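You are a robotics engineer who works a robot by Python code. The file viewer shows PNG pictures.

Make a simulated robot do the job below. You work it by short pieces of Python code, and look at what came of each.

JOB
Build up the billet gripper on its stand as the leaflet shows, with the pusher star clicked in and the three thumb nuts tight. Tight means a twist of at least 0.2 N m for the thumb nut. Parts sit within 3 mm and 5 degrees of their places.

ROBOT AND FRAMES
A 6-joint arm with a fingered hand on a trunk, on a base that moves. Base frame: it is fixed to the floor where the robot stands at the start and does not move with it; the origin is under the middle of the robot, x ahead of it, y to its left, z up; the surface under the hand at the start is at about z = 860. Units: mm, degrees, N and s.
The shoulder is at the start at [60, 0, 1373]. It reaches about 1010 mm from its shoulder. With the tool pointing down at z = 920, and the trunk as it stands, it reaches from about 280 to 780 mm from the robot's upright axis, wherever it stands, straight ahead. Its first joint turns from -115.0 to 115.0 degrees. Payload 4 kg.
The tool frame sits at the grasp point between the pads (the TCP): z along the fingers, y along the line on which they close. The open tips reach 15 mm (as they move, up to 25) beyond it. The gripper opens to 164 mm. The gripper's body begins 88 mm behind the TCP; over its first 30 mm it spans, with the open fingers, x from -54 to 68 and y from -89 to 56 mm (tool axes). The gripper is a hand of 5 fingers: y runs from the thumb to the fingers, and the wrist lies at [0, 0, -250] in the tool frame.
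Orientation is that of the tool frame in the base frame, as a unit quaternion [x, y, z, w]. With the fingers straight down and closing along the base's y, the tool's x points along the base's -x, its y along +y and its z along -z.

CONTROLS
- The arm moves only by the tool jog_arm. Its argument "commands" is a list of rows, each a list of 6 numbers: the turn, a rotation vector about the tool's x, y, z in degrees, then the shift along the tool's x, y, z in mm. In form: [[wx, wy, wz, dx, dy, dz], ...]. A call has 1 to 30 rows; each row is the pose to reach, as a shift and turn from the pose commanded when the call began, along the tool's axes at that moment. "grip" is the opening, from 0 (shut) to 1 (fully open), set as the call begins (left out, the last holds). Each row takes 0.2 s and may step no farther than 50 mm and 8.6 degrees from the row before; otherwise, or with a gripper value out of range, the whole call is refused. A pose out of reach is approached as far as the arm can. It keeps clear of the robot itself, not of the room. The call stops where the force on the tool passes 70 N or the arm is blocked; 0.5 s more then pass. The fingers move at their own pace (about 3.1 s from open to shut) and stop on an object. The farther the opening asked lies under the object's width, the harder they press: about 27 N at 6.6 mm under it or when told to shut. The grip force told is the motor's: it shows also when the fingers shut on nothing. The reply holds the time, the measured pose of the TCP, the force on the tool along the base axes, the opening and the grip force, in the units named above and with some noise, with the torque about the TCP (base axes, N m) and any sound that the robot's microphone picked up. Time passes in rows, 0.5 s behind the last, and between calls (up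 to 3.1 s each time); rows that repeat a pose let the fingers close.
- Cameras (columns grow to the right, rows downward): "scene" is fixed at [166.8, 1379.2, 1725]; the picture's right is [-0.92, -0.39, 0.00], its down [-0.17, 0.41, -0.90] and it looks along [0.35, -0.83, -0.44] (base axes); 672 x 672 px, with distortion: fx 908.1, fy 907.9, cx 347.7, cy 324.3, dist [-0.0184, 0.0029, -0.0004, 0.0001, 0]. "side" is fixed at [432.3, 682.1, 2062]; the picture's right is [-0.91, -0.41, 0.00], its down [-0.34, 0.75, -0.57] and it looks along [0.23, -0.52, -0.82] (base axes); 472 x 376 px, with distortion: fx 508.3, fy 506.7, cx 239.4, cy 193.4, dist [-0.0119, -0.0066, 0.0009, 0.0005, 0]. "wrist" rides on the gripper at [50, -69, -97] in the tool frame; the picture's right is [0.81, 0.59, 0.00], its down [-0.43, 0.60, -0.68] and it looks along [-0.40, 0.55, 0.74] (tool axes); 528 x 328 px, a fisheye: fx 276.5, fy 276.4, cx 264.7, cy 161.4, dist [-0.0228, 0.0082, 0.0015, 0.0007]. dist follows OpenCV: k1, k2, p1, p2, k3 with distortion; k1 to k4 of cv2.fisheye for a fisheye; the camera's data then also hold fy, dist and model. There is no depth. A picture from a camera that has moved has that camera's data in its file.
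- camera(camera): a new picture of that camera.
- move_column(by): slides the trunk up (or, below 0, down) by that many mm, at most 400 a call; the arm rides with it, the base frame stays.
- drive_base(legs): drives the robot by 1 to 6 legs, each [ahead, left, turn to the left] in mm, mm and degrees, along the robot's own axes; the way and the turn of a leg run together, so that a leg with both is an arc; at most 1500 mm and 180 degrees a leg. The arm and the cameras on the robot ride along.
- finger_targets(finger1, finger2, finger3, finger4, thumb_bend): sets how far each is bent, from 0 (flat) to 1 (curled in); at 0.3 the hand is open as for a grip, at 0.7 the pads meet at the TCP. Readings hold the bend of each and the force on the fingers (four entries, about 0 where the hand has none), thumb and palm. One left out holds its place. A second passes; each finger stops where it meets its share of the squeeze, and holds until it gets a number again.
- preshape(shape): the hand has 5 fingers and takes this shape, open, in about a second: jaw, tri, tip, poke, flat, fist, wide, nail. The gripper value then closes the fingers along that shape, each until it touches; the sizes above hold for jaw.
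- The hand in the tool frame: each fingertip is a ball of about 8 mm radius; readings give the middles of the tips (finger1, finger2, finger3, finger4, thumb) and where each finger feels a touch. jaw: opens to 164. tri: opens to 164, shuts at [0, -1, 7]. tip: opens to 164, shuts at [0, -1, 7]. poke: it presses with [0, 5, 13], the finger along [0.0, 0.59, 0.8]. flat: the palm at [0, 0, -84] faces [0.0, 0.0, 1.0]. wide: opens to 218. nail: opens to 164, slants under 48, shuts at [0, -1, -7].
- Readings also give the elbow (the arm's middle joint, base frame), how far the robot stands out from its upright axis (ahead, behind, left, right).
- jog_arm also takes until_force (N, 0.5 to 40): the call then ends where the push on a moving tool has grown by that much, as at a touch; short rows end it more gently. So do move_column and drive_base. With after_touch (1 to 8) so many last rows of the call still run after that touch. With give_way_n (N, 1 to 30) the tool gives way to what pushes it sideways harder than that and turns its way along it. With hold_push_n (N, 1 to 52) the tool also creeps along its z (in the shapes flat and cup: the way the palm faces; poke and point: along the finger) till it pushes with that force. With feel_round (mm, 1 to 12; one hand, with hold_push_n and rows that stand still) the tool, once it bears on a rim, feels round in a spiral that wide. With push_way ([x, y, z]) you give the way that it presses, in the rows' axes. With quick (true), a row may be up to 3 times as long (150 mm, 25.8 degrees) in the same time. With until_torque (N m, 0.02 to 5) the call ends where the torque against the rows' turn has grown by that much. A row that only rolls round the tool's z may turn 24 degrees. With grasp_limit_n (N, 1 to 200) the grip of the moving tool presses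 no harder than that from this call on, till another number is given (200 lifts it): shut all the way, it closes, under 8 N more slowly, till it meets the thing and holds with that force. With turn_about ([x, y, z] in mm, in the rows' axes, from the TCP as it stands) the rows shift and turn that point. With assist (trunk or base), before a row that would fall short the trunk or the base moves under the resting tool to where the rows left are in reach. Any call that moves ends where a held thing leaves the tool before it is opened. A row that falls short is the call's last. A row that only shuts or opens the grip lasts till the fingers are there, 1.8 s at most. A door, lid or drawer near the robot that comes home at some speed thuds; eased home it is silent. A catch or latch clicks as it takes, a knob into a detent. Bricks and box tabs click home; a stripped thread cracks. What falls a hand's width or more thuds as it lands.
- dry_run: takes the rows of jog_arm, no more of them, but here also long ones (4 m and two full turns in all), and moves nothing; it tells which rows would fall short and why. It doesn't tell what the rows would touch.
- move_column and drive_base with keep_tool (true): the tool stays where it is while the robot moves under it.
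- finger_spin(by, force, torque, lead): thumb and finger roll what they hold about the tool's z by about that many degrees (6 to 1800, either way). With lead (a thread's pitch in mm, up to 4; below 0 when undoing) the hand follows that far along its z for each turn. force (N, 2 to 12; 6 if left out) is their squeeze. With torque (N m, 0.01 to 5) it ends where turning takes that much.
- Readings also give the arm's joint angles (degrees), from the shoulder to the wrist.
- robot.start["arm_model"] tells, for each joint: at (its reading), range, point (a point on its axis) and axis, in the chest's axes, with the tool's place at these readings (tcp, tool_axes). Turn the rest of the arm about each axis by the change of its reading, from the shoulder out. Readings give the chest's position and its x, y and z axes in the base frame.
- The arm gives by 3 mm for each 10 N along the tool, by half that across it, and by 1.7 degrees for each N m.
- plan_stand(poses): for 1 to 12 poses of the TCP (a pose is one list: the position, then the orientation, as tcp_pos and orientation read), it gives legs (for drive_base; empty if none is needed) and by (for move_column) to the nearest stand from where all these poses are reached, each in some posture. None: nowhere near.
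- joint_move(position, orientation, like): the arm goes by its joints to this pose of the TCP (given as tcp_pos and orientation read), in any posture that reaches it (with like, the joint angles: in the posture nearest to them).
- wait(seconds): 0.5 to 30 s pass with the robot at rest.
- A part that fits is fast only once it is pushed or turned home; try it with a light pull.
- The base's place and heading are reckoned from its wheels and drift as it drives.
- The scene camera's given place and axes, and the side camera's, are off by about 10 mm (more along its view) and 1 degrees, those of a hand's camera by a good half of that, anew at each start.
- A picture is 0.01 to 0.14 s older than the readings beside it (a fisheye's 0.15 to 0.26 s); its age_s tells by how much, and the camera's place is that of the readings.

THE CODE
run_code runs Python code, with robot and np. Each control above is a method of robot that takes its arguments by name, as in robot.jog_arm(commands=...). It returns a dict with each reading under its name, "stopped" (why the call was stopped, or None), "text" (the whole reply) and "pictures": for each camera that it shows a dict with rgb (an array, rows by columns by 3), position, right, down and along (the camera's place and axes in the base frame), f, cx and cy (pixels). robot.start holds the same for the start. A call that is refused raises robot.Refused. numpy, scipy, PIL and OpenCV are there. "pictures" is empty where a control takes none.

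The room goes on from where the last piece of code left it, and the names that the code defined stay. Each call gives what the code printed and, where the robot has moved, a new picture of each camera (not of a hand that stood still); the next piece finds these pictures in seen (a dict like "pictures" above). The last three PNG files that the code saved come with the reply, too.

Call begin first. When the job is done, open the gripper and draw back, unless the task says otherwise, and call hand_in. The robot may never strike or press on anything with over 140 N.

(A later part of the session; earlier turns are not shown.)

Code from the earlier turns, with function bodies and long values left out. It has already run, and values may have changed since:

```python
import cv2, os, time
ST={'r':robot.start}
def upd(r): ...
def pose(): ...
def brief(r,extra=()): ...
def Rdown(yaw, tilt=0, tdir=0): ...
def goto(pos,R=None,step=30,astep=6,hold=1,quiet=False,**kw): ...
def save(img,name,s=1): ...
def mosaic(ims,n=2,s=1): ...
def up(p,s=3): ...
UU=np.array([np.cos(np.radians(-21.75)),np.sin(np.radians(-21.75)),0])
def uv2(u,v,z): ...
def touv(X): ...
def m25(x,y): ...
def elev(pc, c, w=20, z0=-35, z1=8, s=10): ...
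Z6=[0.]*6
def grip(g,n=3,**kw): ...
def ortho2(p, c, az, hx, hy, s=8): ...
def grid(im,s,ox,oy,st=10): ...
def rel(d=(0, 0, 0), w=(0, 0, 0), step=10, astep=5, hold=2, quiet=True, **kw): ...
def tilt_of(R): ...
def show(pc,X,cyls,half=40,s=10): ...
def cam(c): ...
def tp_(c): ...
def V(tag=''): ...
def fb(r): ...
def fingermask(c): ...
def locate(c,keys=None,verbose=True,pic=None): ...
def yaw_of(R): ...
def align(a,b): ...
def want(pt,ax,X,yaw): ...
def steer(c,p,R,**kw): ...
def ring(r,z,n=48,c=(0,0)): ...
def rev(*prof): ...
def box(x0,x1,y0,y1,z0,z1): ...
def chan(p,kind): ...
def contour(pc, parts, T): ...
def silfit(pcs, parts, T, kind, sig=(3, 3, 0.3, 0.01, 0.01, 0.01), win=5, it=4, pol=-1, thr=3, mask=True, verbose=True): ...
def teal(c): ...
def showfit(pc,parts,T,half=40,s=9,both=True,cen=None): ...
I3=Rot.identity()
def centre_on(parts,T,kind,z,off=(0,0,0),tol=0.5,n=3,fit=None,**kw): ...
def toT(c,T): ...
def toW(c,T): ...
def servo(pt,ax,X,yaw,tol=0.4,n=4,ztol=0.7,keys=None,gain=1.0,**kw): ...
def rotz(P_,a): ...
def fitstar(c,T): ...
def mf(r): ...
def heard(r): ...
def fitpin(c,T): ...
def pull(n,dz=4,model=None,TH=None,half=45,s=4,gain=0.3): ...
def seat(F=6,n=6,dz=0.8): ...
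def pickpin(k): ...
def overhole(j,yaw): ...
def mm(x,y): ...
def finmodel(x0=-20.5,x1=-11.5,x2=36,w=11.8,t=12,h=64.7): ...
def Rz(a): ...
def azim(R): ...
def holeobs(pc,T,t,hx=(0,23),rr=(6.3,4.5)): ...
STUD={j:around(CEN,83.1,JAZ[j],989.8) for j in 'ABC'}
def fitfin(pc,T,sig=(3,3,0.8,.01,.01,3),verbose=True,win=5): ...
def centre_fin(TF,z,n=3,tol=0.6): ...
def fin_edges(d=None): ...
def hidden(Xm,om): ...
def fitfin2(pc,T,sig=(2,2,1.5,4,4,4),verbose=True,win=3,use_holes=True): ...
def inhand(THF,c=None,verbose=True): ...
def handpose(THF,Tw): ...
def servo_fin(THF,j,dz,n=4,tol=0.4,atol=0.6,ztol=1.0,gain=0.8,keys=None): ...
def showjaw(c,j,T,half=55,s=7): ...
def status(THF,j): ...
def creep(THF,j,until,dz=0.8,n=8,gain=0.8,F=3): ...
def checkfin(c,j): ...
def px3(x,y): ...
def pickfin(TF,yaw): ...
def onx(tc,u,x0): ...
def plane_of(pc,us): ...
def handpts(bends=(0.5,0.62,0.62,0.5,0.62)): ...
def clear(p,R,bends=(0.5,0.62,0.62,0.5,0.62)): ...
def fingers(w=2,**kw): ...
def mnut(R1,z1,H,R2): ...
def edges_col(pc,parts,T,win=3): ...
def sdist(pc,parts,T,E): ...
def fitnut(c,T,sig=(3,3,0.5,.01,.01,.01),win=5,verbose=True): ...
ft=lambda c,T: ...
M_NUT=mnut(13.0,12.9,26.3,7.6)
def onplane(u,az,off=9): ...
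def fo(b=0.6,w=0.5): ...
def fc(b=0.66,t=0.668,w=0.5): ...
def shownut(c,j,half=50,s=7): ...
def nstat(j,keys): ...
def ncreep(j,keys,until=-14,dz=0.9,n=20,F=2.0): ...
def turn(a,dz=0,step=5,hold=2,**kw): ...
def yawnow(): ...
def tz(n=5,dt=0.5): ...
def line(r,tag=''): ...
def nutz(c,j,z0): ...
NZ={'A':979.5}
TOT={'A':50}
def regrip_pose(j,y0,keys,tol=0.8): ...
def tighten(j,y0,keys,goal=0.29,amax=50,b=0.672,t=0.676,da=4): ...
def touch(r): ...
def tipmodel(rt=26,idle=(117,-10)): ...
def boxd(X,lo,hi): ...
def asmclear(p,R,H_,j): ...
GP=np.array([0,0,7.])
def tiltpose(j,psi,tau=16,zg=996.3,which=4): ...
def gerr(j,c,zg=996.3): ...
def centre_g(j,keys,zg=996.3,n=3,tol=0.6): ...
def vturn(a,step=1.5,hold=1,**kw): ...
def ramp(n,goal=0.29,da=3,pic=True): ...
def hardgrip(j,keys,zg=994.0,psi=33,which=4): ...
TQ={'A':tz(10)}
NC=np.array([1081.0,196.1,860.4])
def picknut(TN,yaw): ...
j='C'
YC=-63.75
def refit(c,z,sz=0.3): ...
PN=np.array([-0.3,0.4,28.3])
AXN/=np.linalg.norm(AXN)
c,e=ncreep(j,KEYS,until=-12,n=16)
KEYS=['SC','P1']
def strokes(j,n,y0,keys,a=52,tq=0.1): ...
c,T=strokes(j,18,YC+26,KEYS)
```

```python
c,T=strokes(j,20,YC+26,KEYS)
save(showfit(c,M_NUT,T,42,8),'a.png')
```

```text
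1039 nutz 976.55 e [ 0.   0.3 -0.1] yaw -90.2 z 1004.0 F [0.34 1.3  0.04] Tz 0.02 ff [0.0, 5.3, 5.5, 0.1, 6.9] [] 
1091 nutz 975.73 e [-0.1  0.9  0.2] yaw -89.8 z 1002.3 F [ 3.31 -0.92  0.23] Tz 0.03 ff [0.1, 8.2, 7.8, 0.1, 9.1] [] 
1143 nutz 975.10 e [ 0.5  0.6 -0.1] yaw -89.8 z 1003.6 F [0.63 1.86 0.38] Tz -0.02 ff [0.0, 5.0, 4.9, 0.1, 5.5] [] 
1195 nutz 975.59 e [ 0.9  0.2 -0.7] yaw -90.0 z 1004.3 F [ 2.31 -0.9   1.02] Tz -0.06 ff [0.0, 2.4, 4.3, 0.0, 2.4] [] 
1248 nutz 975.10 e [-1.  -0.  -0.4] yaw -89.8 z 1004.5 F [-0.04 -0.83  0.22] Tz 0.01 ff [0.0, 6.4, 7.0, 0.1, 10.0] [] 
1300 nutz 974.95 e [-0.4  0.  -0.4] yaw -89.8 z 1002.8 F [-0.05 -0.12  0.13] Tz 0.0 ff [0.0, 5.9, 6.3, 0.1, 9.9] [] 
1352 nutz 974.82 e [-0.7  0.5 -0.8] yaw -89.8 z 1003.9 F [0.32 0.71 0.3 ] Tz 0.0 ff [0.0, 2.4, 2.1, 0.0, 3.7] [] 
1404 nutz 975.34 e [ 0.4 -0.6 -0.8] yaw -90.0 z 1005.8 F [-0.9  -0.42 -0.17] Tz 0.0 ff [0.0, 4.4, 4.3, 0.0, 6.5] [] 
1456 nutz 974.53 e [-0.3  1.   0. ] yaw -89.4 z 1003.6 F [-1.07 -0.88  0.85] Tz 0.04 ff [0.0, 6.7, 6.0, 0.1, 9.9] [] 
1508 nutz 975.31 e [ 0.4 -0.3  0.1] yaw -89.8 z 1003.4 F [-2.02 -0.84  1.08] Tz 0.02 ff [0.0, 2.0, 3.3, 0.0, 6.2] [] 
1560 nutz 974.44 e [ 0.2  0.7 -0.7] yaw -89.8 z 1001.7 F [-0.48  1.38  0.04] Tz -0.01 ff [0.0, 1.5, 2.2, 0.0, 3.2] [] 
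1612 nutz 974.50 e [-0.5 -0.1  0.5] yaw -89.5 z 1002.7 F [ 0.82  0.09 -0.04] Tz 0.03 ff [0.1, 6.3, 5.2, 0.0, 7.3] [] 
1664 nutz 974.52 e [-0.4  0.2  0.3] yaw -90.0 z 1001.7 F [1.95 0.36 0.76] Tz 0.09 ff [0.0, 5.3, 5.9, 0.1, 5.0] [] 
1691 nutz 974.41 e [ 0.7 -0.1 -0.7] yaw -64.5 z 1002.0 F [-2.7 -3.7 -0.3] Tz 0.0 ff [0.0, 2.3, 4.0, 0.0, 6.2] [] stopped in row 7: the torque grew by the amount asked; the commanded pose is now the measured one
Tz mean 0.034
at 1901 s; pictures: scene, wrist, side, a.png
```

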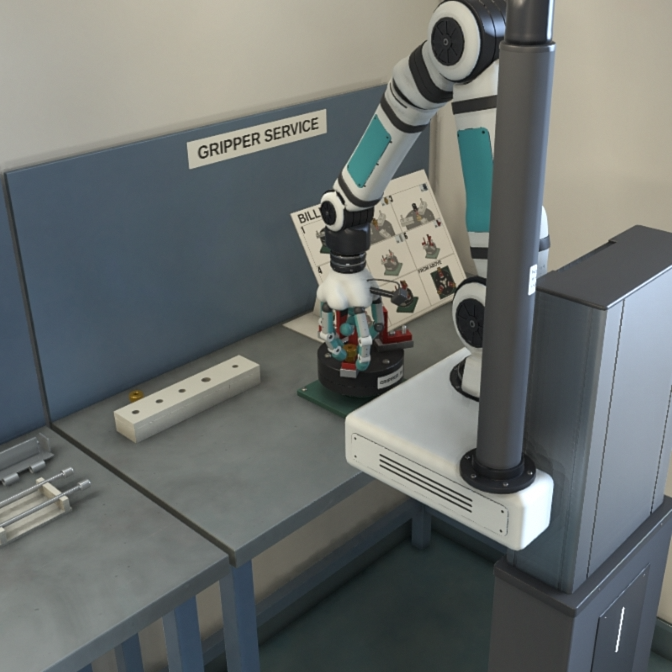

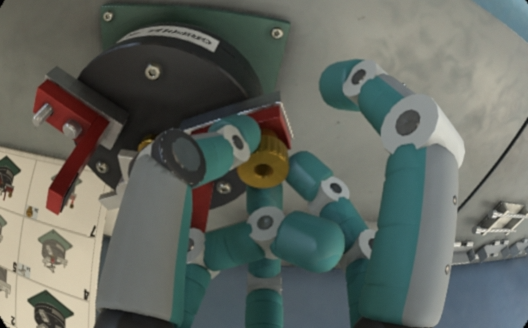

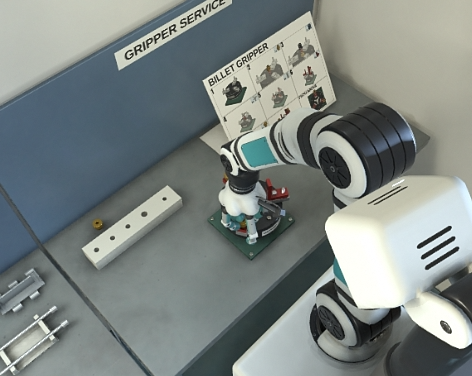

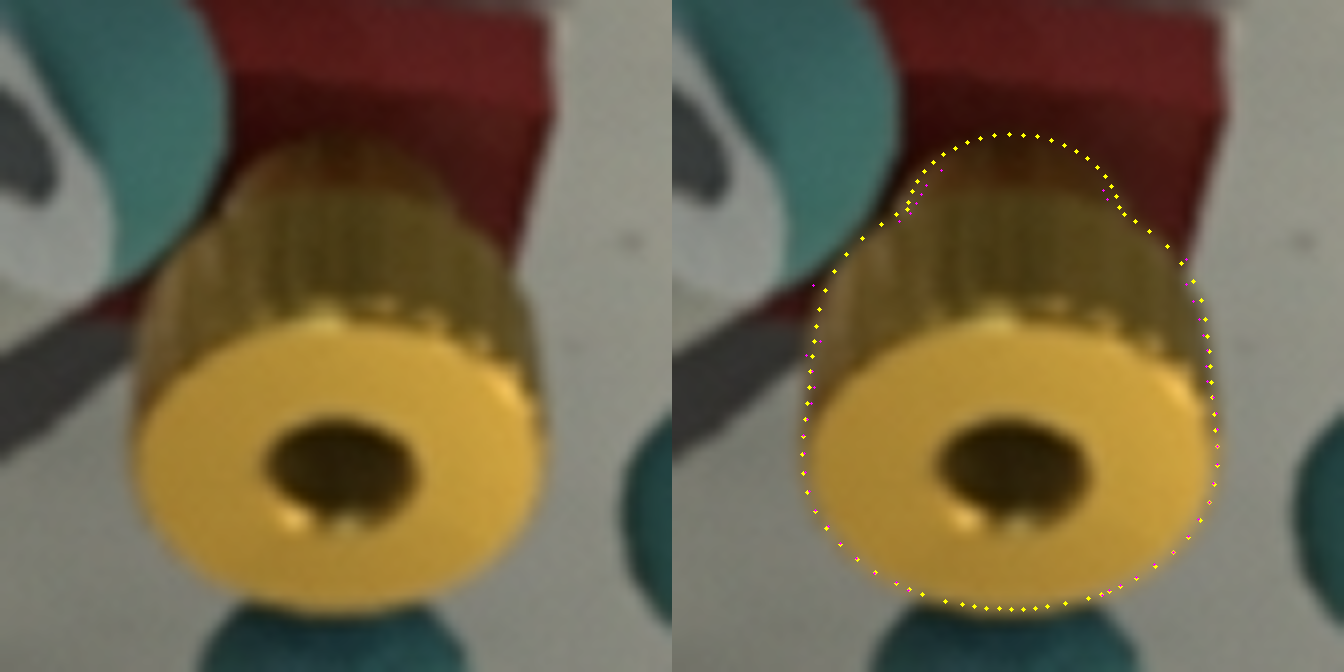

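```python
c,T=strokes(j,2,YC+26,KEYS)
r=fo(0.6,0.5); r=turn(yawnow()-YC,step=8)
r=rel([0,0,90],step=10,until_force=4); brief(r)
def totip():
    r=fingers(2,finger1=0.4,finger4=0.4,finger2=0.5,finger3=0.5,thumb_bend=0.5)
    r=upd(robot.preshape(shape='tip')); r=grip(0.22,n=16,grasp_limit_n=200); print(r['fingertips']); return r
r=totip()
p,R=tiltpose(j,33,zg=994)
r=goto(p+[0,0,70],R,astep=4); r=goto(p+[0,0,25],R,step=6,hold=2,until_force=3); print(r['joint angles'])
c=centre_g(j,KEYS,994+18,n=1)
save(up(c,2),'a.png')
```

```text
1743 nutz 974.30 e [-0.   0.5  0.2] yaw -89.8 z 1001.0 F [0.69 0.98 0.61] Tz -0.01 ff [0.1, 2.4, 5.9, 0.1, 5.9] [] 
1771 nutz 973.96 e [-0.1  0.3  0.1] yaw -66.2 z 1002.3 F [-0.4 -0.8  0.2] Tz 0.07 ff [0.0, 6.8, 7.2, 0.1, 12.1] [] stopped in row 7: the torque grew by the amount asked; the commanded pose is now the measured one
Tz mean 0.06
t=1926.4 pos=[699.3, 91.6, 1091.8] q=[0.528, 0.849, 0.0, -0.004] F=[0.1, 0.7, -0.4] T=[-0.02, 0.0, -0.01] w=36.9 ff=0.1 stop=None mean force: [-0.08, -0.04, -0.14] | joints allow a turn about the tool's z of: [230.0, -110.0]
[[111.4, -36.3, -10.2], [16.2, 21.8, 5.9], [-15.3, 20.9, 6.9], [-113.1, -35.4, -10.9], [0.4, -25.9, 6.6]]
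t=1938.7 pos=[696.8, 93.0, 1071.7] q=[0.265, 0.954, -0.076, 0.116] F=[0.2, -0.3, -0.4] T=[-0.03, 0.02, 0.0] w=36.2 ff=0.1 stop=None joints allow a turn about the tool's z of: [250.0, -90.0]
t=1941.3 pos=[697.9, 93.7, 1027.1] q=[0.263, 0.955, -0.076, 0.117] F=[-0.7, -0.8, 0.8] T=[0.02, 0.0, -0.01] w=36.2 ff=0.1 stop=None mean force: [-0.04, 0.01, -0.11] | joints allow a turn about the tool's z of: [250.0, -100.0]
[6.8, -4.7, 0.0, 146.1, -13.8, 24.2, -75.1]
no landmarks
  g err [ 0.45 -0.35 -7.5 ]
no landmarks
  g err [-0.55 -0.79  0.97]
at 1942 s; pictures: scene, wrist, side, a.png
```

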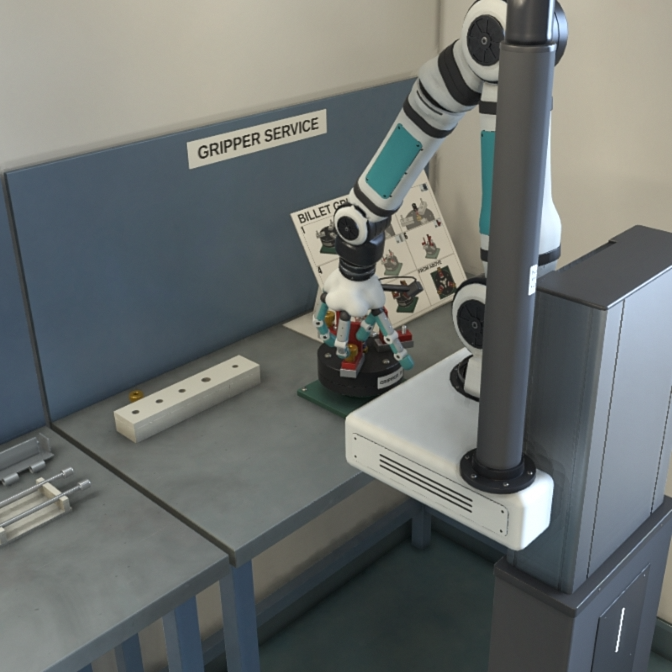

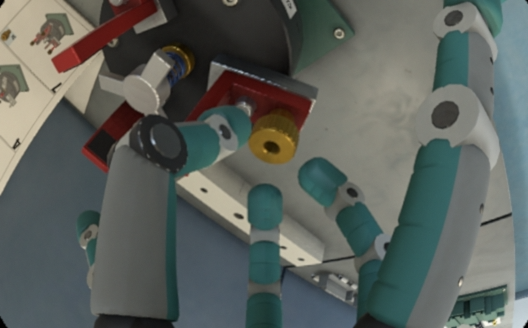

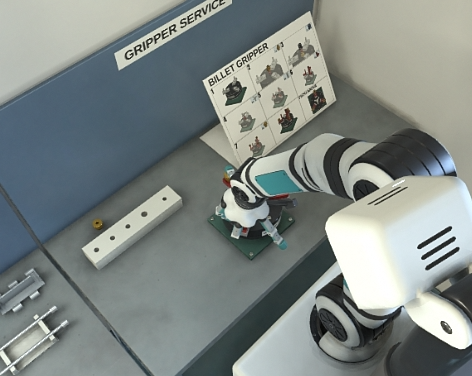

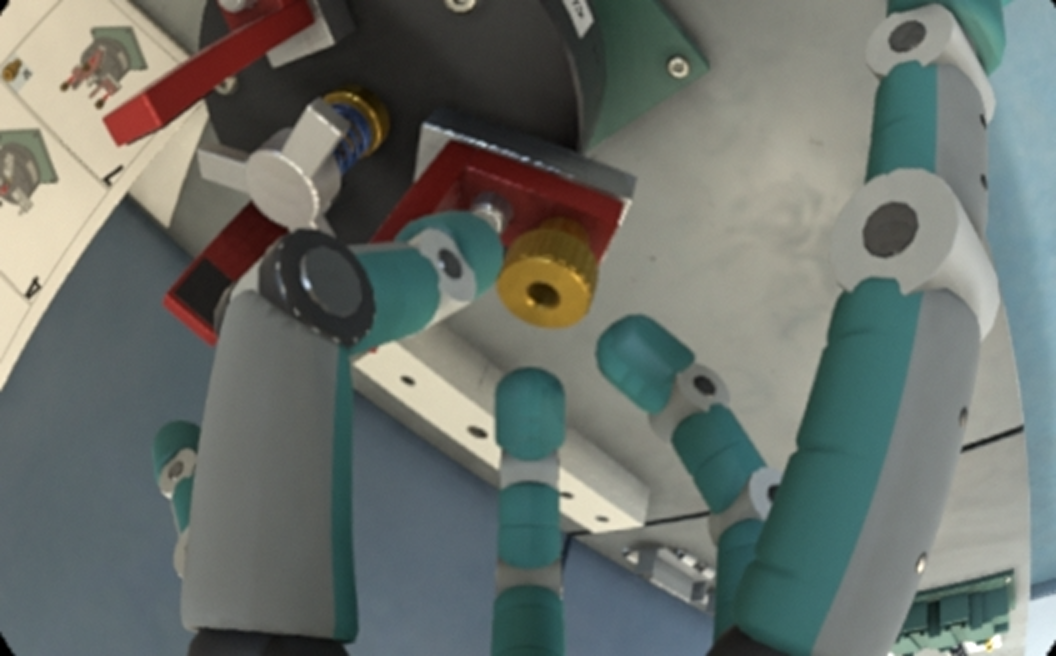

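```python
def ramp(n,goal=0.29,da=3,pic=True,ns=4):
    pics=[V()]; tot=0; best=0
    for k in range(n):
        r=vturn(da); tot+=da; t_=r['ft_torque'][2]; m=tz(ns); r=ST['r']; line(r,f'{tot} T={m:.3f}'); pics.append(V()); best=max(best,m)
        if m>goal or heard(r) or r['stopped'] or m<best-0.08: break
        F=mf(r)
        if np.linalg.norm(F[:2])>5: r=rel(np.r_[F[:2]*0.12,0],hold=1)
    print(touch(r),r['fingertips'][0],r['fingertips'][3])
    if pic: save(mosaic([cv2.resize(p['rgb'][115:215,200:350],None,fx=2.5,fy=2.5,interpolation=cv2.INTER_CUBIC) for p in pics],4),'a.png')
    return tot,m
r=hardgrip(j,KEYS)
if r['finger forces'][4]>18:
    tot,m=ramp(14); print(tz(8))
```

```text
no landmarks
  g err [-0.72  0.43  1.26]
no landmarks
  g err [-1.12  0.85  0.73]
no landmarks
  g err [-0.53 -1.22  0.26]
no landmarks
  g err [-0.55  0.32 -1.97]
zero 0.002
g=0.17 motor 6.1 yaw -31.4 z 1003.1 F [-0.01 -0.55  0.09] Tz 0.03 ff [0.0, 2.4, 2.0, 0.1, 4.4] [] 
g=0.15 motor 12.2 yaw -31.4 z 1003.1 F [ 0.18 -1.01  0.71] Tz 0.06 ff [0.0, 6.1, 5.4, 0.0, 10.9] [] 
g=0.135 motor 19.1 yaw -31.4 z 1003.1 F [ 0.48 -1.14  1.43] Tz 0.01 ff [0.0, 9.6, 8.1, 0.0, 15.7] [] 
g=0.118 motor 27.1 yaw -31.1 z 1002.9 F [ 0.37 -1.31  0.68] Tz 0.05 ff [0.0, 14.0, 12.3, 0.0, 23.6] [] 
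[-, [7.8, 9.8, 4.6], [-7.0, 9.5, 3.7], -, [0.7, -13.7, 3.7]] [88.5, -29.7, 5.5] [-89.7, -29.2, 5.3]
3 T=0.118 yaw -34.2 z 1002.9 F [ 3.23 -2.07  2.26] Tz 0.14 ff [0.0, 13.9, 13.0, 0.0, 24.2] [] 
6 T=0.140 yaw -37.0 z 1003.0 F [ 3.66 -1.74  0.16] Tz 0.15 ff [0.0, 14.3, 12.9, 0.0, 23.7] [] 
9 T=0.138 yaw -39.9 z 1003.0 F [ 3.39 -1.86  0.21] Tz 0.1 ff [0.1, 13.9, 13.6, 0.0, 24.4] [] 
12 T=0.140 yaw -42.8 z 1003.0 F [ 3.44 -2.54 -0.15] Tz 0.14 ff [0.0, 14.0, 13.3, 0.1, 24.7] [] 
15 T=0.133 yaw -45.9 z 1002.8 F [ 4.04 -1.57  1.81] Tz 0.11 ff [0.1, 15.1, 13.4, 0.0, 25.3] [] 
18 T=0.173 yaw -49.0 z 1003.0 F [ 4.01 -2.39  0.16] Tz 0.16 ff [0.0, 14.7, 13.4, 0.0, 25.3] [] 
21 T=0.188 yaw -52.1 z 1001.8 F [ 2.89 -2.58  0.6 ] Tz 0.16 ff [0.1, 14.3, 13.3, 0.0, 25.5] [] 
24 T=0.188 yaw -54.9 z 1001.7 F [ 1.67 -3.35  1.93] Tz 0.19 ff [0.0, 13.9, 13.1, 0.0, 26.8] [] 
27 T=0.210 yaw -58.1 z 1001.6 F [ 1.82 -3.16  2.21] Tz 0.27 ff [0.0, 13.2, 13.7, 0.0, 26.8] [] 
30 T=0.203 yaw -60.8 z 1001.6 F [ 1.44 -3.39  2.15] Tz 0.2 ff [0.0, 13.2, 13.5, 0.0, 26.9] [] 
33 T=0.250 yaw -63.9 z 1001.8 F [ 1.18 -6.22 -0.13] Tz 0.22 ff [0.0, 12.9, 13.9, 0.1, 28.8] [] 
36 T=0.253 yaw -66.7 z 1001.6 F [ 0.7  -3.4   2.35] Tz 0.27 ff [0.0, 13.6, 13.9, 0.0, 28.6] [] 
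39 T=0.275 yaw -69.5 z 1001.6 F [ 1.06 -3.13  2.71] Tz 0.26 ff [0.1, 13.2, 15.9, 0.1, 28.8] [] 
42 T=0.247 yaw -72.6 z 1001.7 F [ 0.07 -0.13  2.26] Tz 0.25 ff [0.0, 12.3, 16.6, 0.0, 26.2] [] 
[-, [8.5, 9.1, 5.2], [-8.3, 9.8, 5.0], -, [-0.4, -12.8, 4.0]] [88.5, -29.7, 5.5] [-89.7, -29.2, 5.3]
0.251
at 2003 s; pictures: scene, wrist, side, a.png
```

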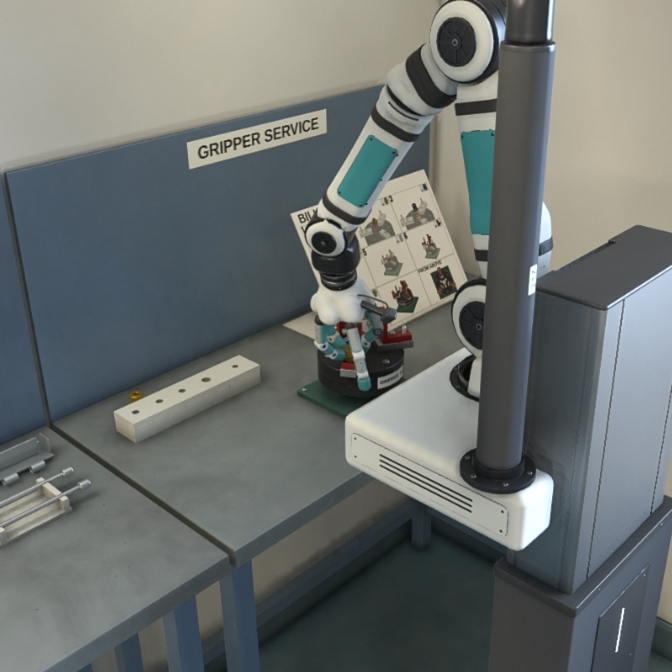

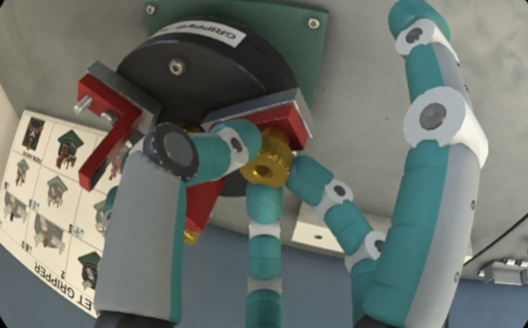

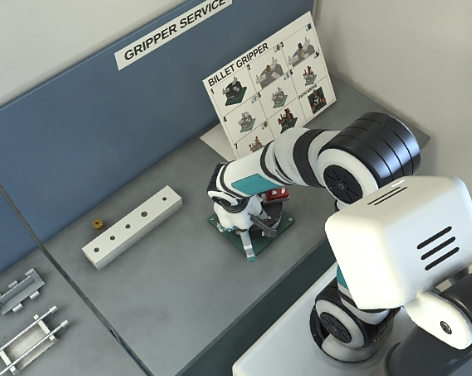

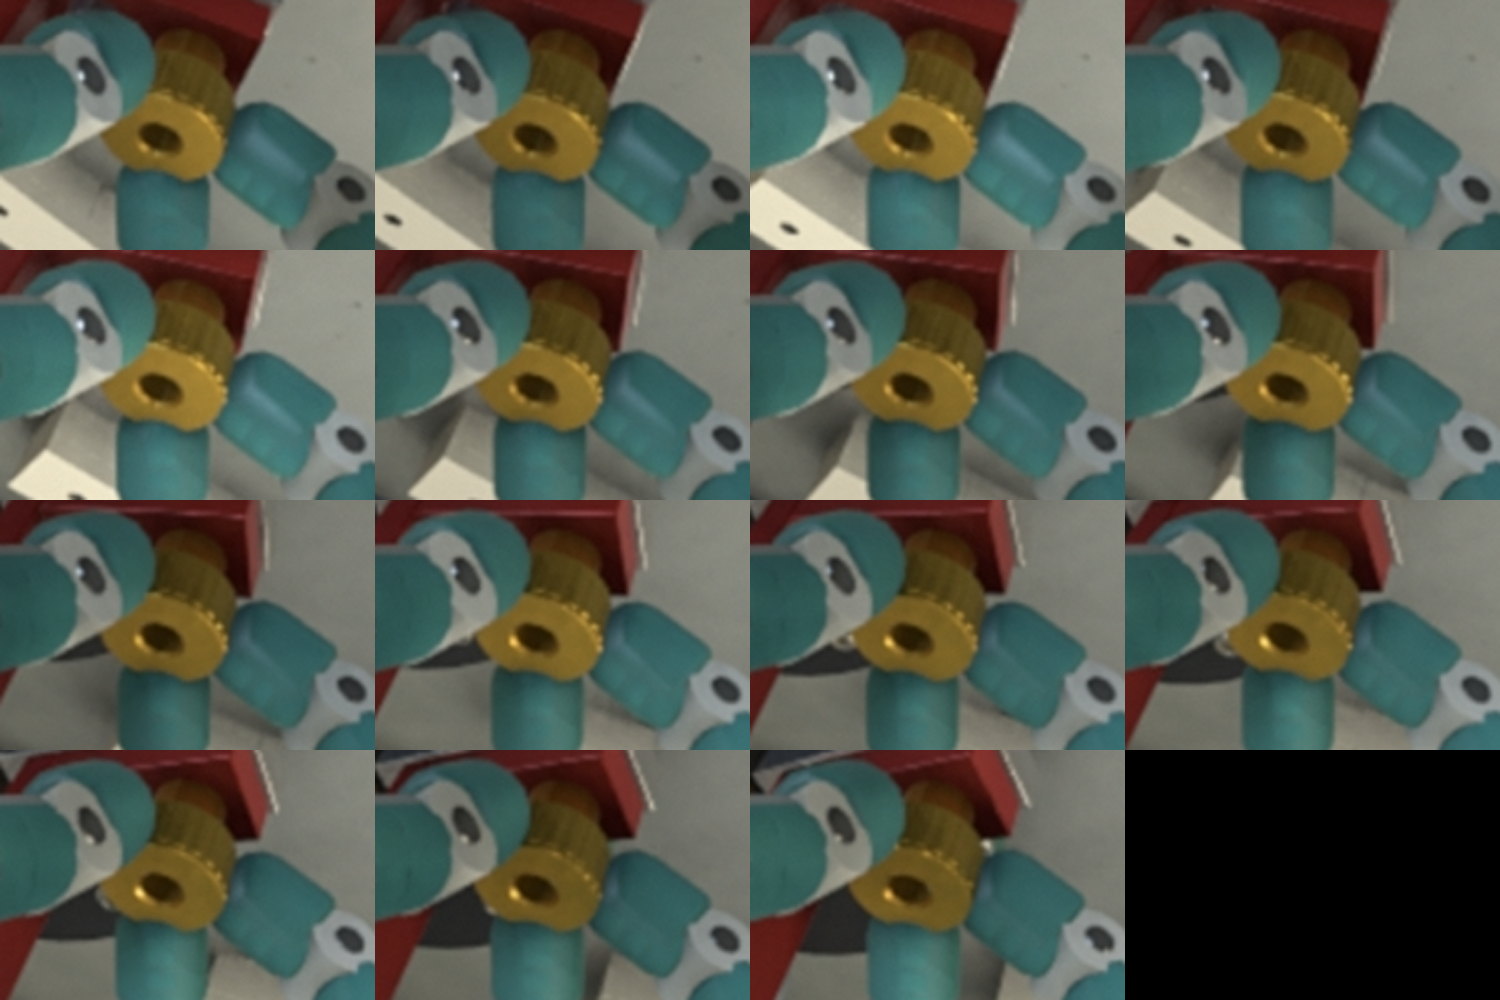

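```python
r=hardgrip(j,KEYS,zg=994.3)
if r['finger forces'][4]>18:
    tot,m=ramp(13,goal=0.295); TQ[j]=tz(10); print(TQ)
```

```text
no landmarks
  g err [ 0.34  1.15 -1.51]
no landmarks
  g err [0.05 0.88 0.09]
no landmarks
  g err [0.09 0.89 0.09]
no landmarks
  g err [-0.66  0.57 -0.31]
zero 0.0
g=0.17 motor 0.0 yaw -31.6 z 1001.1 F [ 0.17 -0.06 -0.11] Tz 0.05 ff [0.0, 0.0, 0.0, 0.1, 0.0] [] 
g=0.15 motor 5.7 yaw -31.6 z 1001.0 F [-0.39 -0.57 -0.11] Tz -0.02 ff [0.0, 1.1, 2.4, 0.0, 4.2] [] 
g=0.135 motor 12.3 yaw -31.6 z 1000.7 F [-1.16 -0.35  0.04] Tz -0.06 ff [0.1, 5.2, 6.2, 0.1, 10.9] [] 
g=0.118 motor 23.4 yaw -31.7 z 1000.6 F [-1.67 -0.02 -0.19] Tz -0.02 ff [0.0, 10.6, 12.4, 0.0, 21.3] [] 
g=0.1 motor 26.6 yaw -31.7 z 1000.9 F [-1.97  0.39  0.17] Tz -0.03 ff [0.0, 12.2, 14.0, 0.0, 24.0] [] 
[-, [7.0, 9.0, 5.7], [-8.4, 8.4, 4.6], -, [-1.5, -13.0, 4.5]] [98.7, -33.6, 0.1] [-98.4, -32.8, 1.1]
3 T=0.058 yaw -34.3 z 1000.6 F [ 1.16 -1.56 -0.13] Tz 0.07 ff [0.0, 10.1, 16.0, 0.0, 23.0] [] 
6 T=0.247 yaw -37.1 z 1000.7 F [2.75 0.35 0.25] Tz 0.26 ff [0.0, 9.8, 17.3, 1.9, 23.3] [] 
9 T=0.565 yaw -39.3 z 999.8 F [2.4  0.84 0.  ] Tz 0.59 ff [0.0, 8.6, 18.1, 3.8, 25.1] [] 
[-, [7.1, 7.2, 5.5], [-8.8, 8.4, 5.2], [-107.1, -34.0, 3.7], [-0.4, -13.3, 5.3]] [98.7, -33.6, 0.1] [-100.2, -26.8, 0.7]
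{'A': 0.286, 'C': 0.582}
at 2035 s; pictures: scene, wrist, side, a.png
```

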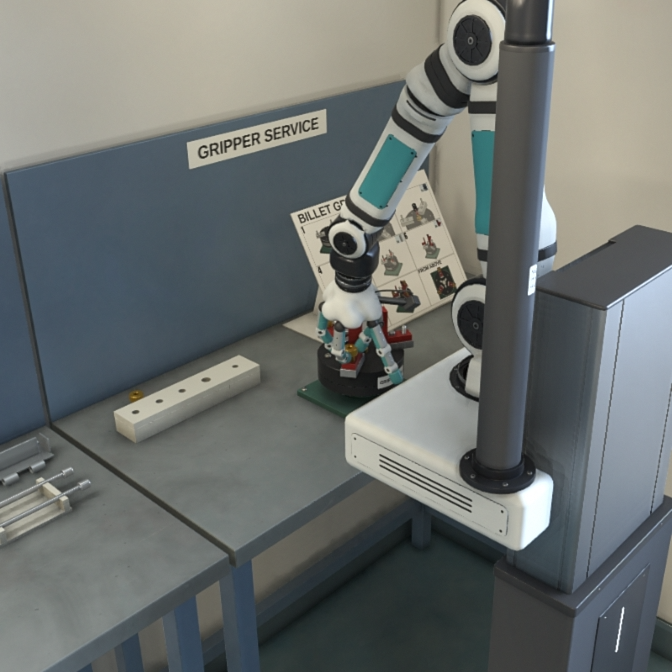

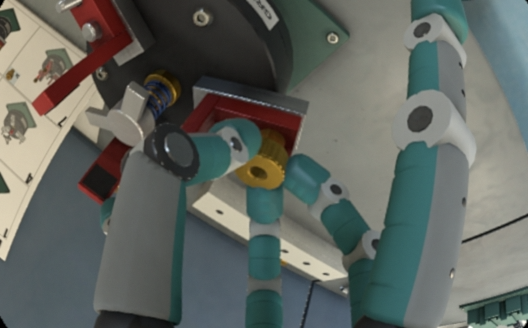

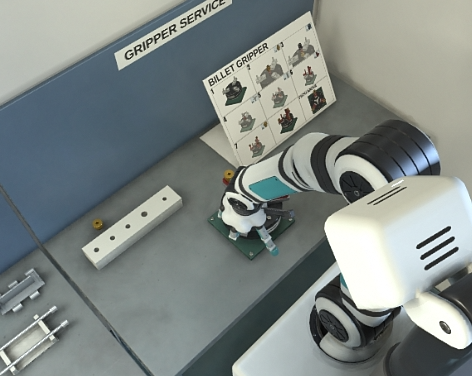

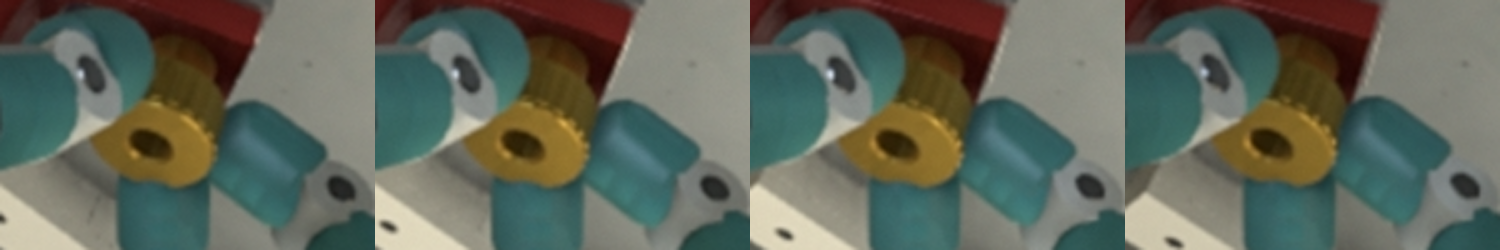

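```python
r=vturn(-7,step=1.5,hold=2); line(r)
def ramp(n,goal=0.29,da=3,pic=True,ns=4):
    pics=[V()]; tot=0; best=0
    for k in range(n):
        r=vturn(da); tot+=da; m=tz(ns); r=ST['r']; line(r,f'{tot} T={m:.3f}'); pics.append(V()); best=max(best,m)
        if max(r['finger forces'][0],r['finger forces'][3])>0.5: print('IDLE FINGER TOUCH'); vturn(-da); m=0; break
        if m>goal or heard(r) or r['stopped'] or m<best-0.08: break
        F=mf(r)
        if np.linalg.norm(F[:2])>5: r=rel(np.r_[F[:2]*0.12,0],hold=1)
    print(touch(r),r['fingertips'][0],r['fingertips'][3])
    if pic: save(mosaic([cv2.resize(p['rgb'][115:215,200:350],None,fx=2.5,fy=2.5,interpolation=cv2.INTER_CUBIC) for p in pics],4),'a.png')
    return tot,m
def sweep(j,which=4,angles=range(0,46,3)):
    p,R=pose(); t=np.array(ST['r']['fingertips'][3 if which==4 else 0]); H_=tipmodel(20,(np.hypot(*t[:2]),t[2])); g=p+R.apply(GP); out=[]
    for a in angles:
        Q=Rz(-a); d=asmclear(g+Q.apply(p-g),Q*R,H_,j); out.append(min(d['up'+k][0] for k in 'ABC'))
    print('clear',np.round(out,1)); return np.array(out)
r=hardgrip(j,['SC','P1'],zg=995.3,psi=12)
cl=sweep(j)
```

```text
yaw -33.5 z 999.3 F [-2.58  0.89 -0.09] Tz 0.05 ff [0.0, 6.7, 20.7, 0.1, 26.0] [] 
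  g err [ 0.58 -0.24 -2.14]
  g err [-0.88 -0.24  0.39]
  g err [0.82 0.1  0.  ]
  g err [-0.47  0.57  0.79]
zero 0.004
g=0.17 motor 1.1 yaw -52.7 z 1000.6 F [-0.15  0.12  0.51] Tz 0.0 ff [0.0, 0.1, 0.1, 0.0, 0.0] [] 
g=0.15 motor 7.5 yaw -52.7 z 1000.3 F [-0.09 -0.04  0.39] Tz 0.03 ff [0.1, 2.1, 2.2, 0.0, 3.6] [] stopped in row 2: the held thing left the tool; the commanded pose is now the measured one
g=0.135 motor 10.9 yaw -52.7 z 1000.5 F [-0.1  -0.12  0.13] Tz 0.0 ff [0.0, 4.2, 4.7, 0.0, 6.8] [] 
g=0.118 motor 21.5 yaw -52.4 z 1000.2 F [ 0.05 -0.41  0.22] Tz 0.03 ff [0.1, 10.6, 10.5, 0.1, 16.9] [] 
g=0.1 motor 26.9 yaw -52.4 z 1000.1 F [-0.32 -0.47  0.02] Tz 0.03 ff [0.0, 14.0, 13.6, 0.0, 22.3] [] 
g=0.08 motor 26.6 yaw -52.4 z 1000.1 F [-0.59 -0.66  0.12] Tz 0.01 ff [0.1, 14.1, 14.0, 0.0, 22.2] [] 
[-, [6.6, 10.2, 5.9], [-7.1, 9.7, 5.5], -, [-0.1, -11.7, 4.0]] [89.2, -29.3, 4.5] [-89.2, -28.6, 4.4]
clear [ 9.8 13.3 17.  19.  19.3 18.6 15.8 12.1  8.6  5.2  2.  -0.4 -0.3  2.2  5.9  8.1]
at 2055 s; pictures: scene, wrist, side
```

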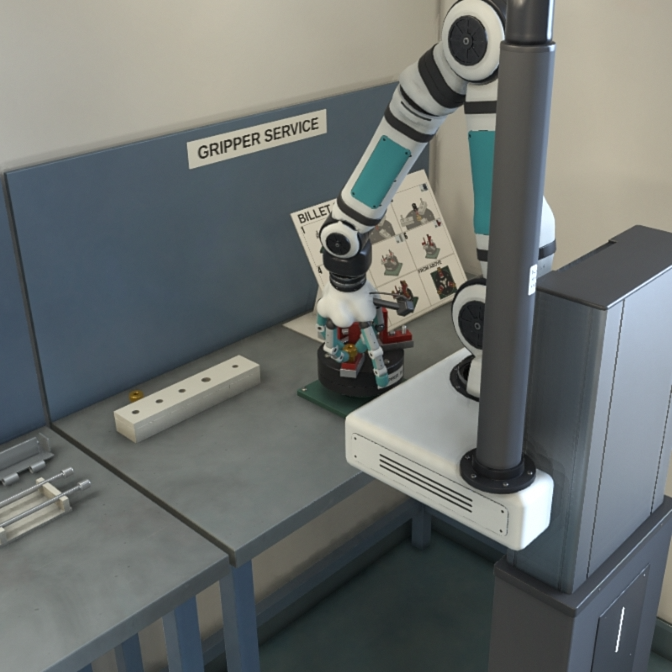

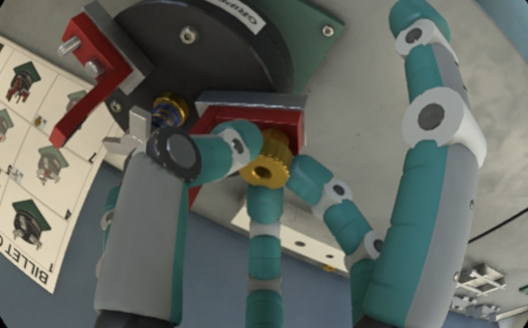

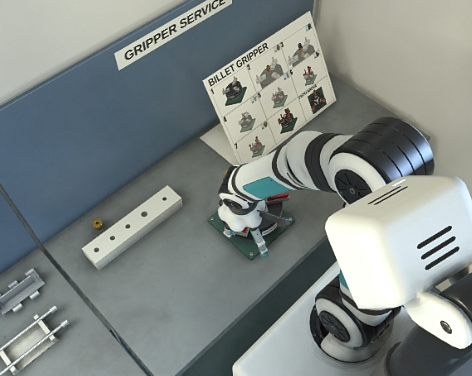

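```python
tot,m=ramp(9,goal=0.295); TQ[j]=tz(10); print(TQ, ST['r']['finger forces'])
```

```text
3 T=0.095 yaw -55.1 z 1000.1 F [ 0.45 -0.37  0.2 ] Tz 0.1 ff [0.0, 15.8, 14.3, 0.1, 22.6] [] 
6 T=0.203 yaw -58.2 z 1000.1 F [ 0.9   0.49 -0.27] Tz 0.22 ff [0.0, 16.8, 15.1, 0.0, 22.6] [] 
9 T=0.228 yaw -61.1 z 1000.1 F [-0.59 -0.33  0.11] Tz 0.25 ff [0.0, 16.4, 15.2, 0.1, 23.2] [] 
12 T=0.310 yaw -64.1 z 1000.1 F [-0.73 -1.17 -0.26] Tz 0.32 ff [0.0, 16.9, 15.4, 0.1, 24.4] [] 
[-, [7.0, 11.3, 6.2], [-7.1, 9.9, 3.0], -, [1.2, -12.9, 5.0]] [89.2, -29.3, 4.5] [-89.2, -28.6, 4.4]
{'A': 0.286, 'C': 0.318} [0.0, 16.6, 15.7, 0.0, 24.3, 0.0]
at 2072 s; pictures: scene, wrist, side, a.png
```

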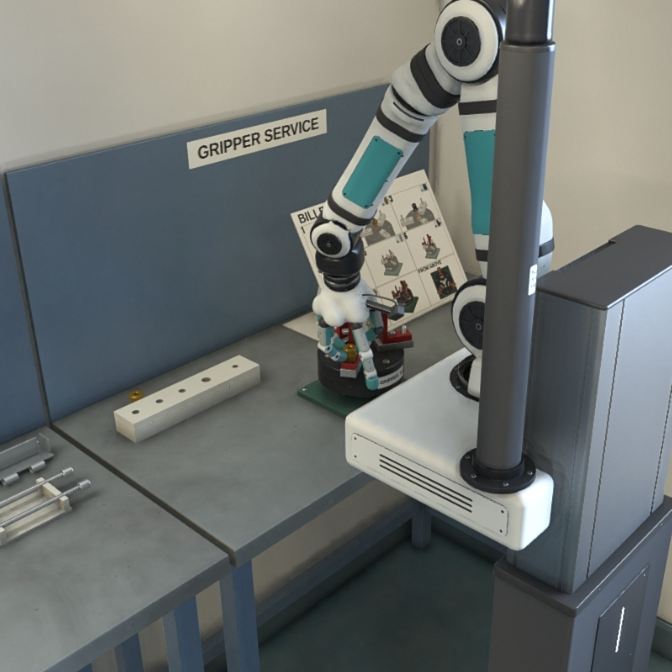

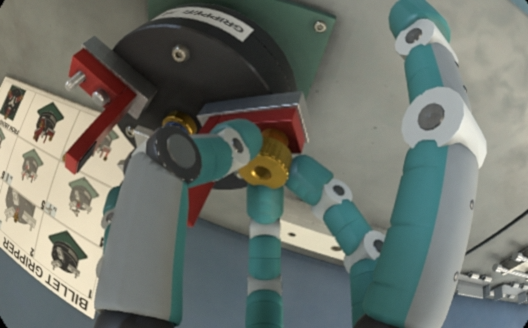

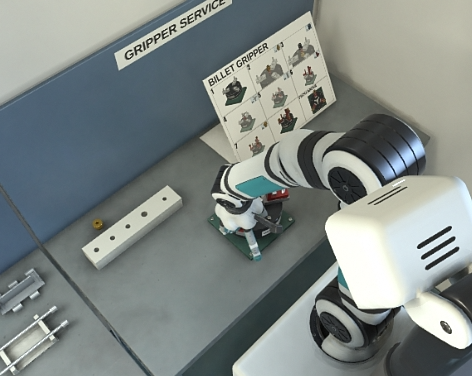

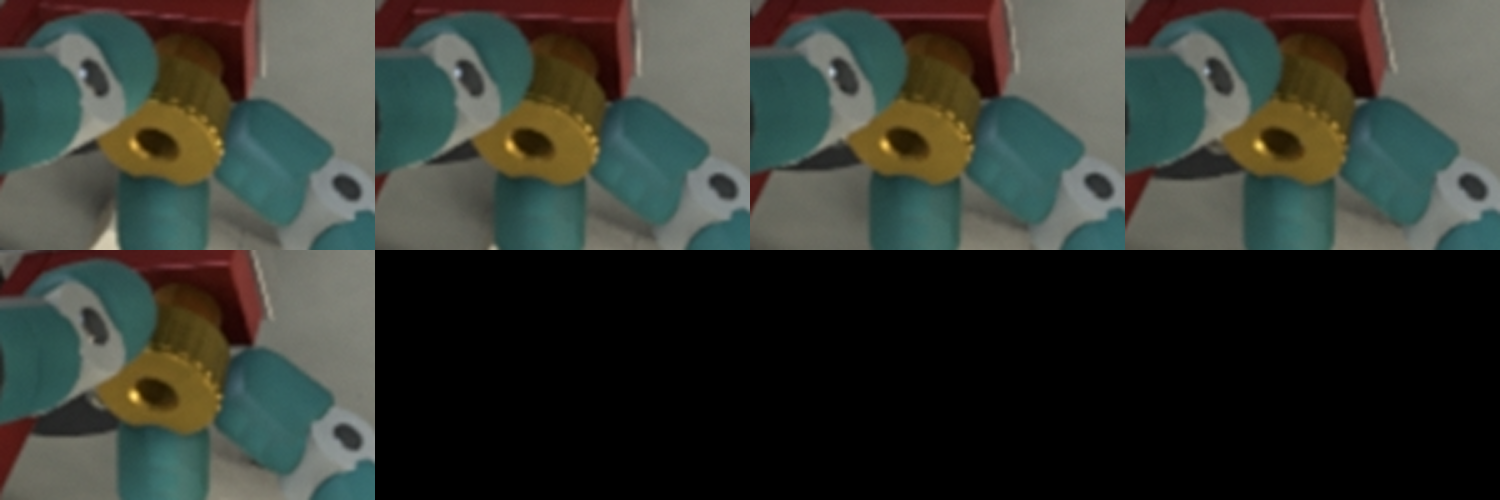

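```python
r=grip(0.22,n=7); fb(r)
r=rel([0,0,85],step=6,until_force=4); brief(r)
r=goto(uv2(720,470,1085),Rdown(-39.75),astep=4,quiet=True)
r=goto(uv2(780,560,1030),Rdown(-39.75),quiet=True)
upd(robot.jog_arm(commands=[Z6],grasp_limit_n=30))
r=fingers(3,finger4=0.58,finger2=0.55,finger3=0.55,thumb_bend=0.55,finger1=1.0)
for k in range(3): r=fingers(2,finger4=0.58,finger1=1.0)
r=fo(0.595,1); print(r['bend'],r['fingertips'],r['joint angles'])
r=goto(NC-UU*20+[0,0,90],Rdown(-39.75),step=15,hold=2)
c=V(); save(up(c,2),'a.png')
TN=fitnut(c,(NC,I3),win=7); print(touv(TN[0]))
```

```text
w 35.9 ff [0.1, 0.0, 0.1, 0.0, 0.0, 0.0] tips [[15.5, 20.5, 5.9], [-14.5, 21.2, 6.9], [-0.5, -26.3, 6.6]] ['mean force: [-0.18, -0.15, -0.15]'] None
t=2078.1 pos=[700.3, 93.3, 1086.6] q=[0.524, 0.84, -0.11, 0.091] F=[0.0, -0.1, 0.3] T=[0.01, -0.03, -0.01] w=35.9 ff=0.0 stop=None mean force: [-0.18, 0.03, 0.04] | joints allow a turn about the tool's z of: [200.0, -140.0]
[1.0, 0.59, 0.59, 0.57, 0.59] [[-19.6, 7.9, -47.0], [18.7, 23.1, 5.7], [-18.0, 25.5, 6.0], [-32.5, -11.7, 6.2], [-0.5, -31.8, 6.5]] [-15.5, 27.1, 0.0, 100.8, 0.1, 51.8, -55.8]
t=2100.6 pos=[1058.7, 206.3, 950.6] q=[0.34, 0.94, -0.001, -0.002] F=[0.6, -0.4, -0.2] T=[0.0, 0.0, 0.03] w=52.8 ff=0.0 stop=None mean force: [0.22, -0.26, -0.43] | joints allow a turn about the tool's z of: [230.0, -110.0]
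  nut [1080.29  195.63  859.86] up [-0. -0.] n 43 med 0.24 mad 0.48
[930.89 582.01 859.86]
at 2101 s; pictures: scene, wrist, side, a.png
```

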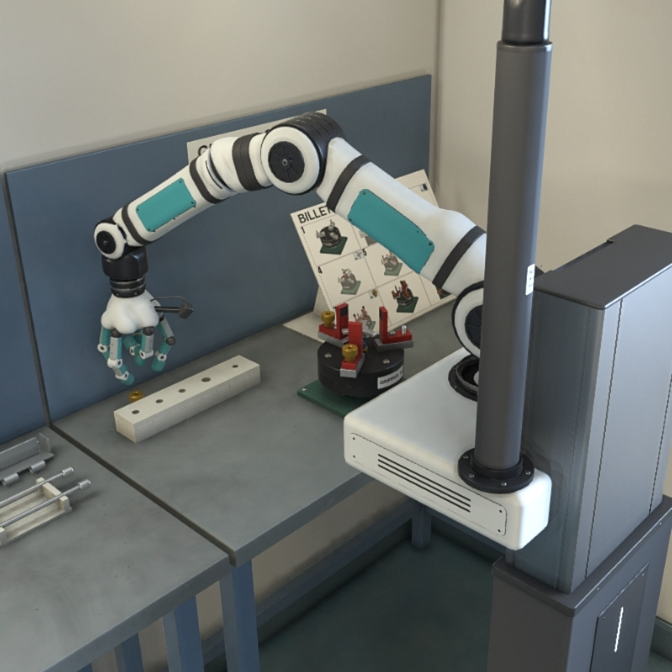

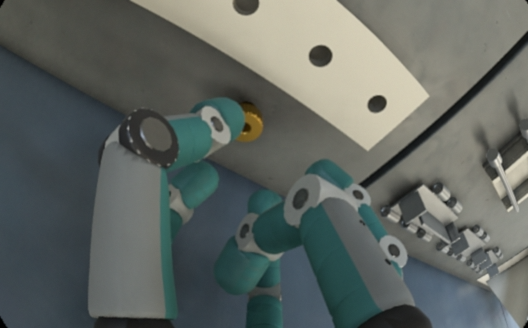

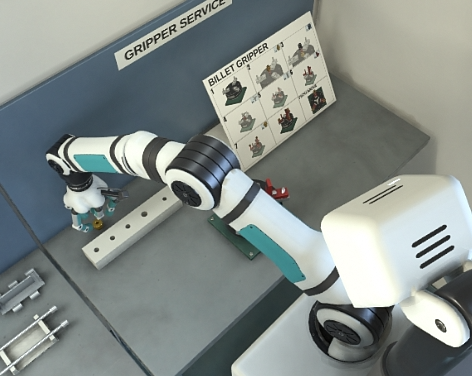

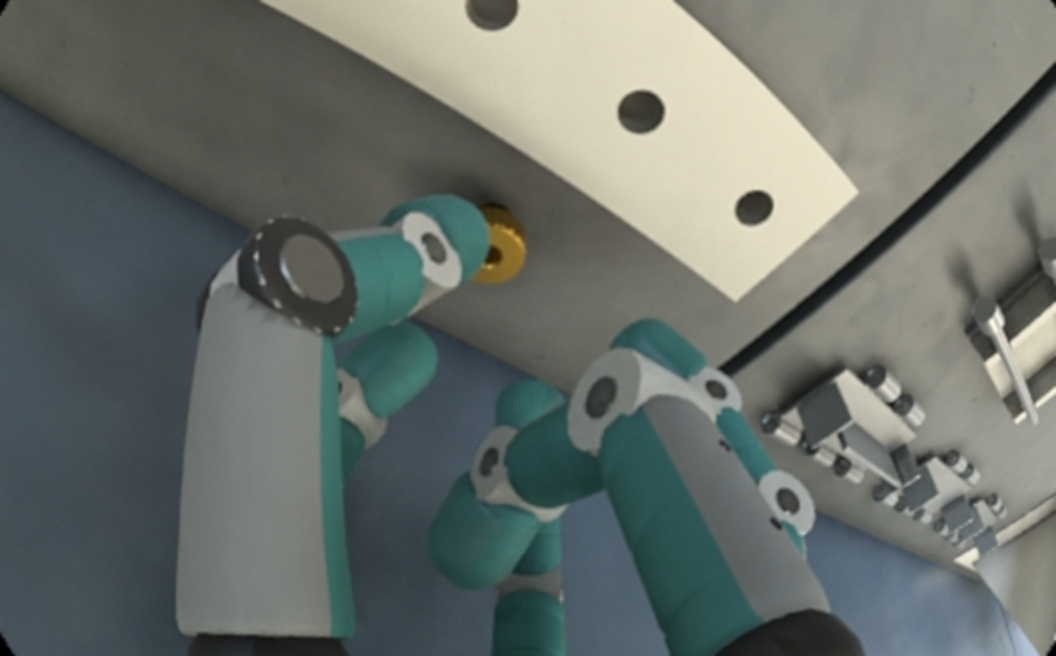

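```python
res=picknut(TN,-39.75)
```

```text
nut [1081.31  195.54  859.27] up [-0.  0.] n 68 med 0.25 mad 0.26
  err [ -0.27   1.09 -23.7 ] P [1081.59  194.45  933.7 ]
  nut [1081.76  195.33  859.56] up [-0.  0.] n 65 med 0.23 mad 0.27
  err [-0.5  -0.33 -0.51] P [1082.26  195.67  910.51]
  nut [1082.05  195.49  859.33] up [-0. -0.] n 64 med 0.18 mad 0.32
  err [ -0.21  -0.18 -22.21] P [1082.26  195.67  910.51]
  nut [1080.89  195.14  860.12] up [-0.  0.] n 86 med 0.02 mad 0.48
  err [-0.46 -0.21  0.88] P [1081.35  195.35  887.42]
  nut [1080.82  195.61  859.84] up [-0. -0.] n 92 med 0.02 mad 0.3
  err [-0.71 -0.1  -0.07] P [1081.53  195.71  888.37]
  nut [1079.26  195.33  859.5 ] up [-0. -0.] n 91 med 0.04 mad 0.47
  err [-0.31  0.02  0.22] P [1079.57  195.31  888.08]
   w 52.8 ff [0.0, 0.0, 0.1, 0.1, 0.0, 0.0] tips [[18.7, 23.1, 5.7], [-18.0, 25.5, 6.0], [-0.5, -31.8, 6.5]] ['mean force: [-0.09, -0.25, 0.03]'] None
  nut [1078.35  195.21  860.4 ] up [-0. -0.] n 93 med 0.24 mad 0.48
before [ 0.73 -0.69 27.69]
   w 46.6 ff [0.0, 6.2, 7.1, 0.1, 9.8, 0.1] tips [[9.8, 13.7, 7.8], [-10.3, 15.1, 7.6], [0.9, -16.9, 6.0]] ['mean force: [0.45, 0.8, 0.87]', 'touch: [-, [7.1, 9.8, 7.2], [-6.3, 11.1, 8.0], -, [-1.1, -12.8, 6.0]]'] None
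   w 46.6 ff [0.1, 5.9, 6.8, 0.0, 9.9, 0.1] tips [[9.8, 13.7, 7.8], [-10.3, 15.1, 7.6], [0.9, -16.9, 6.0]] ['mean force: [-0.13, -0.37, -0.52]', 'touch: [-, [6.7, 11.0, 6.8], [-6.2, 11.3, 8.1], -, [-1.1, -12.4, 6.5]]'] None
after [ 0.79 -1.43 28.03] [-1.3 -2.7]
at 2115 s; pictures: scene, wrist, side, a.png
```

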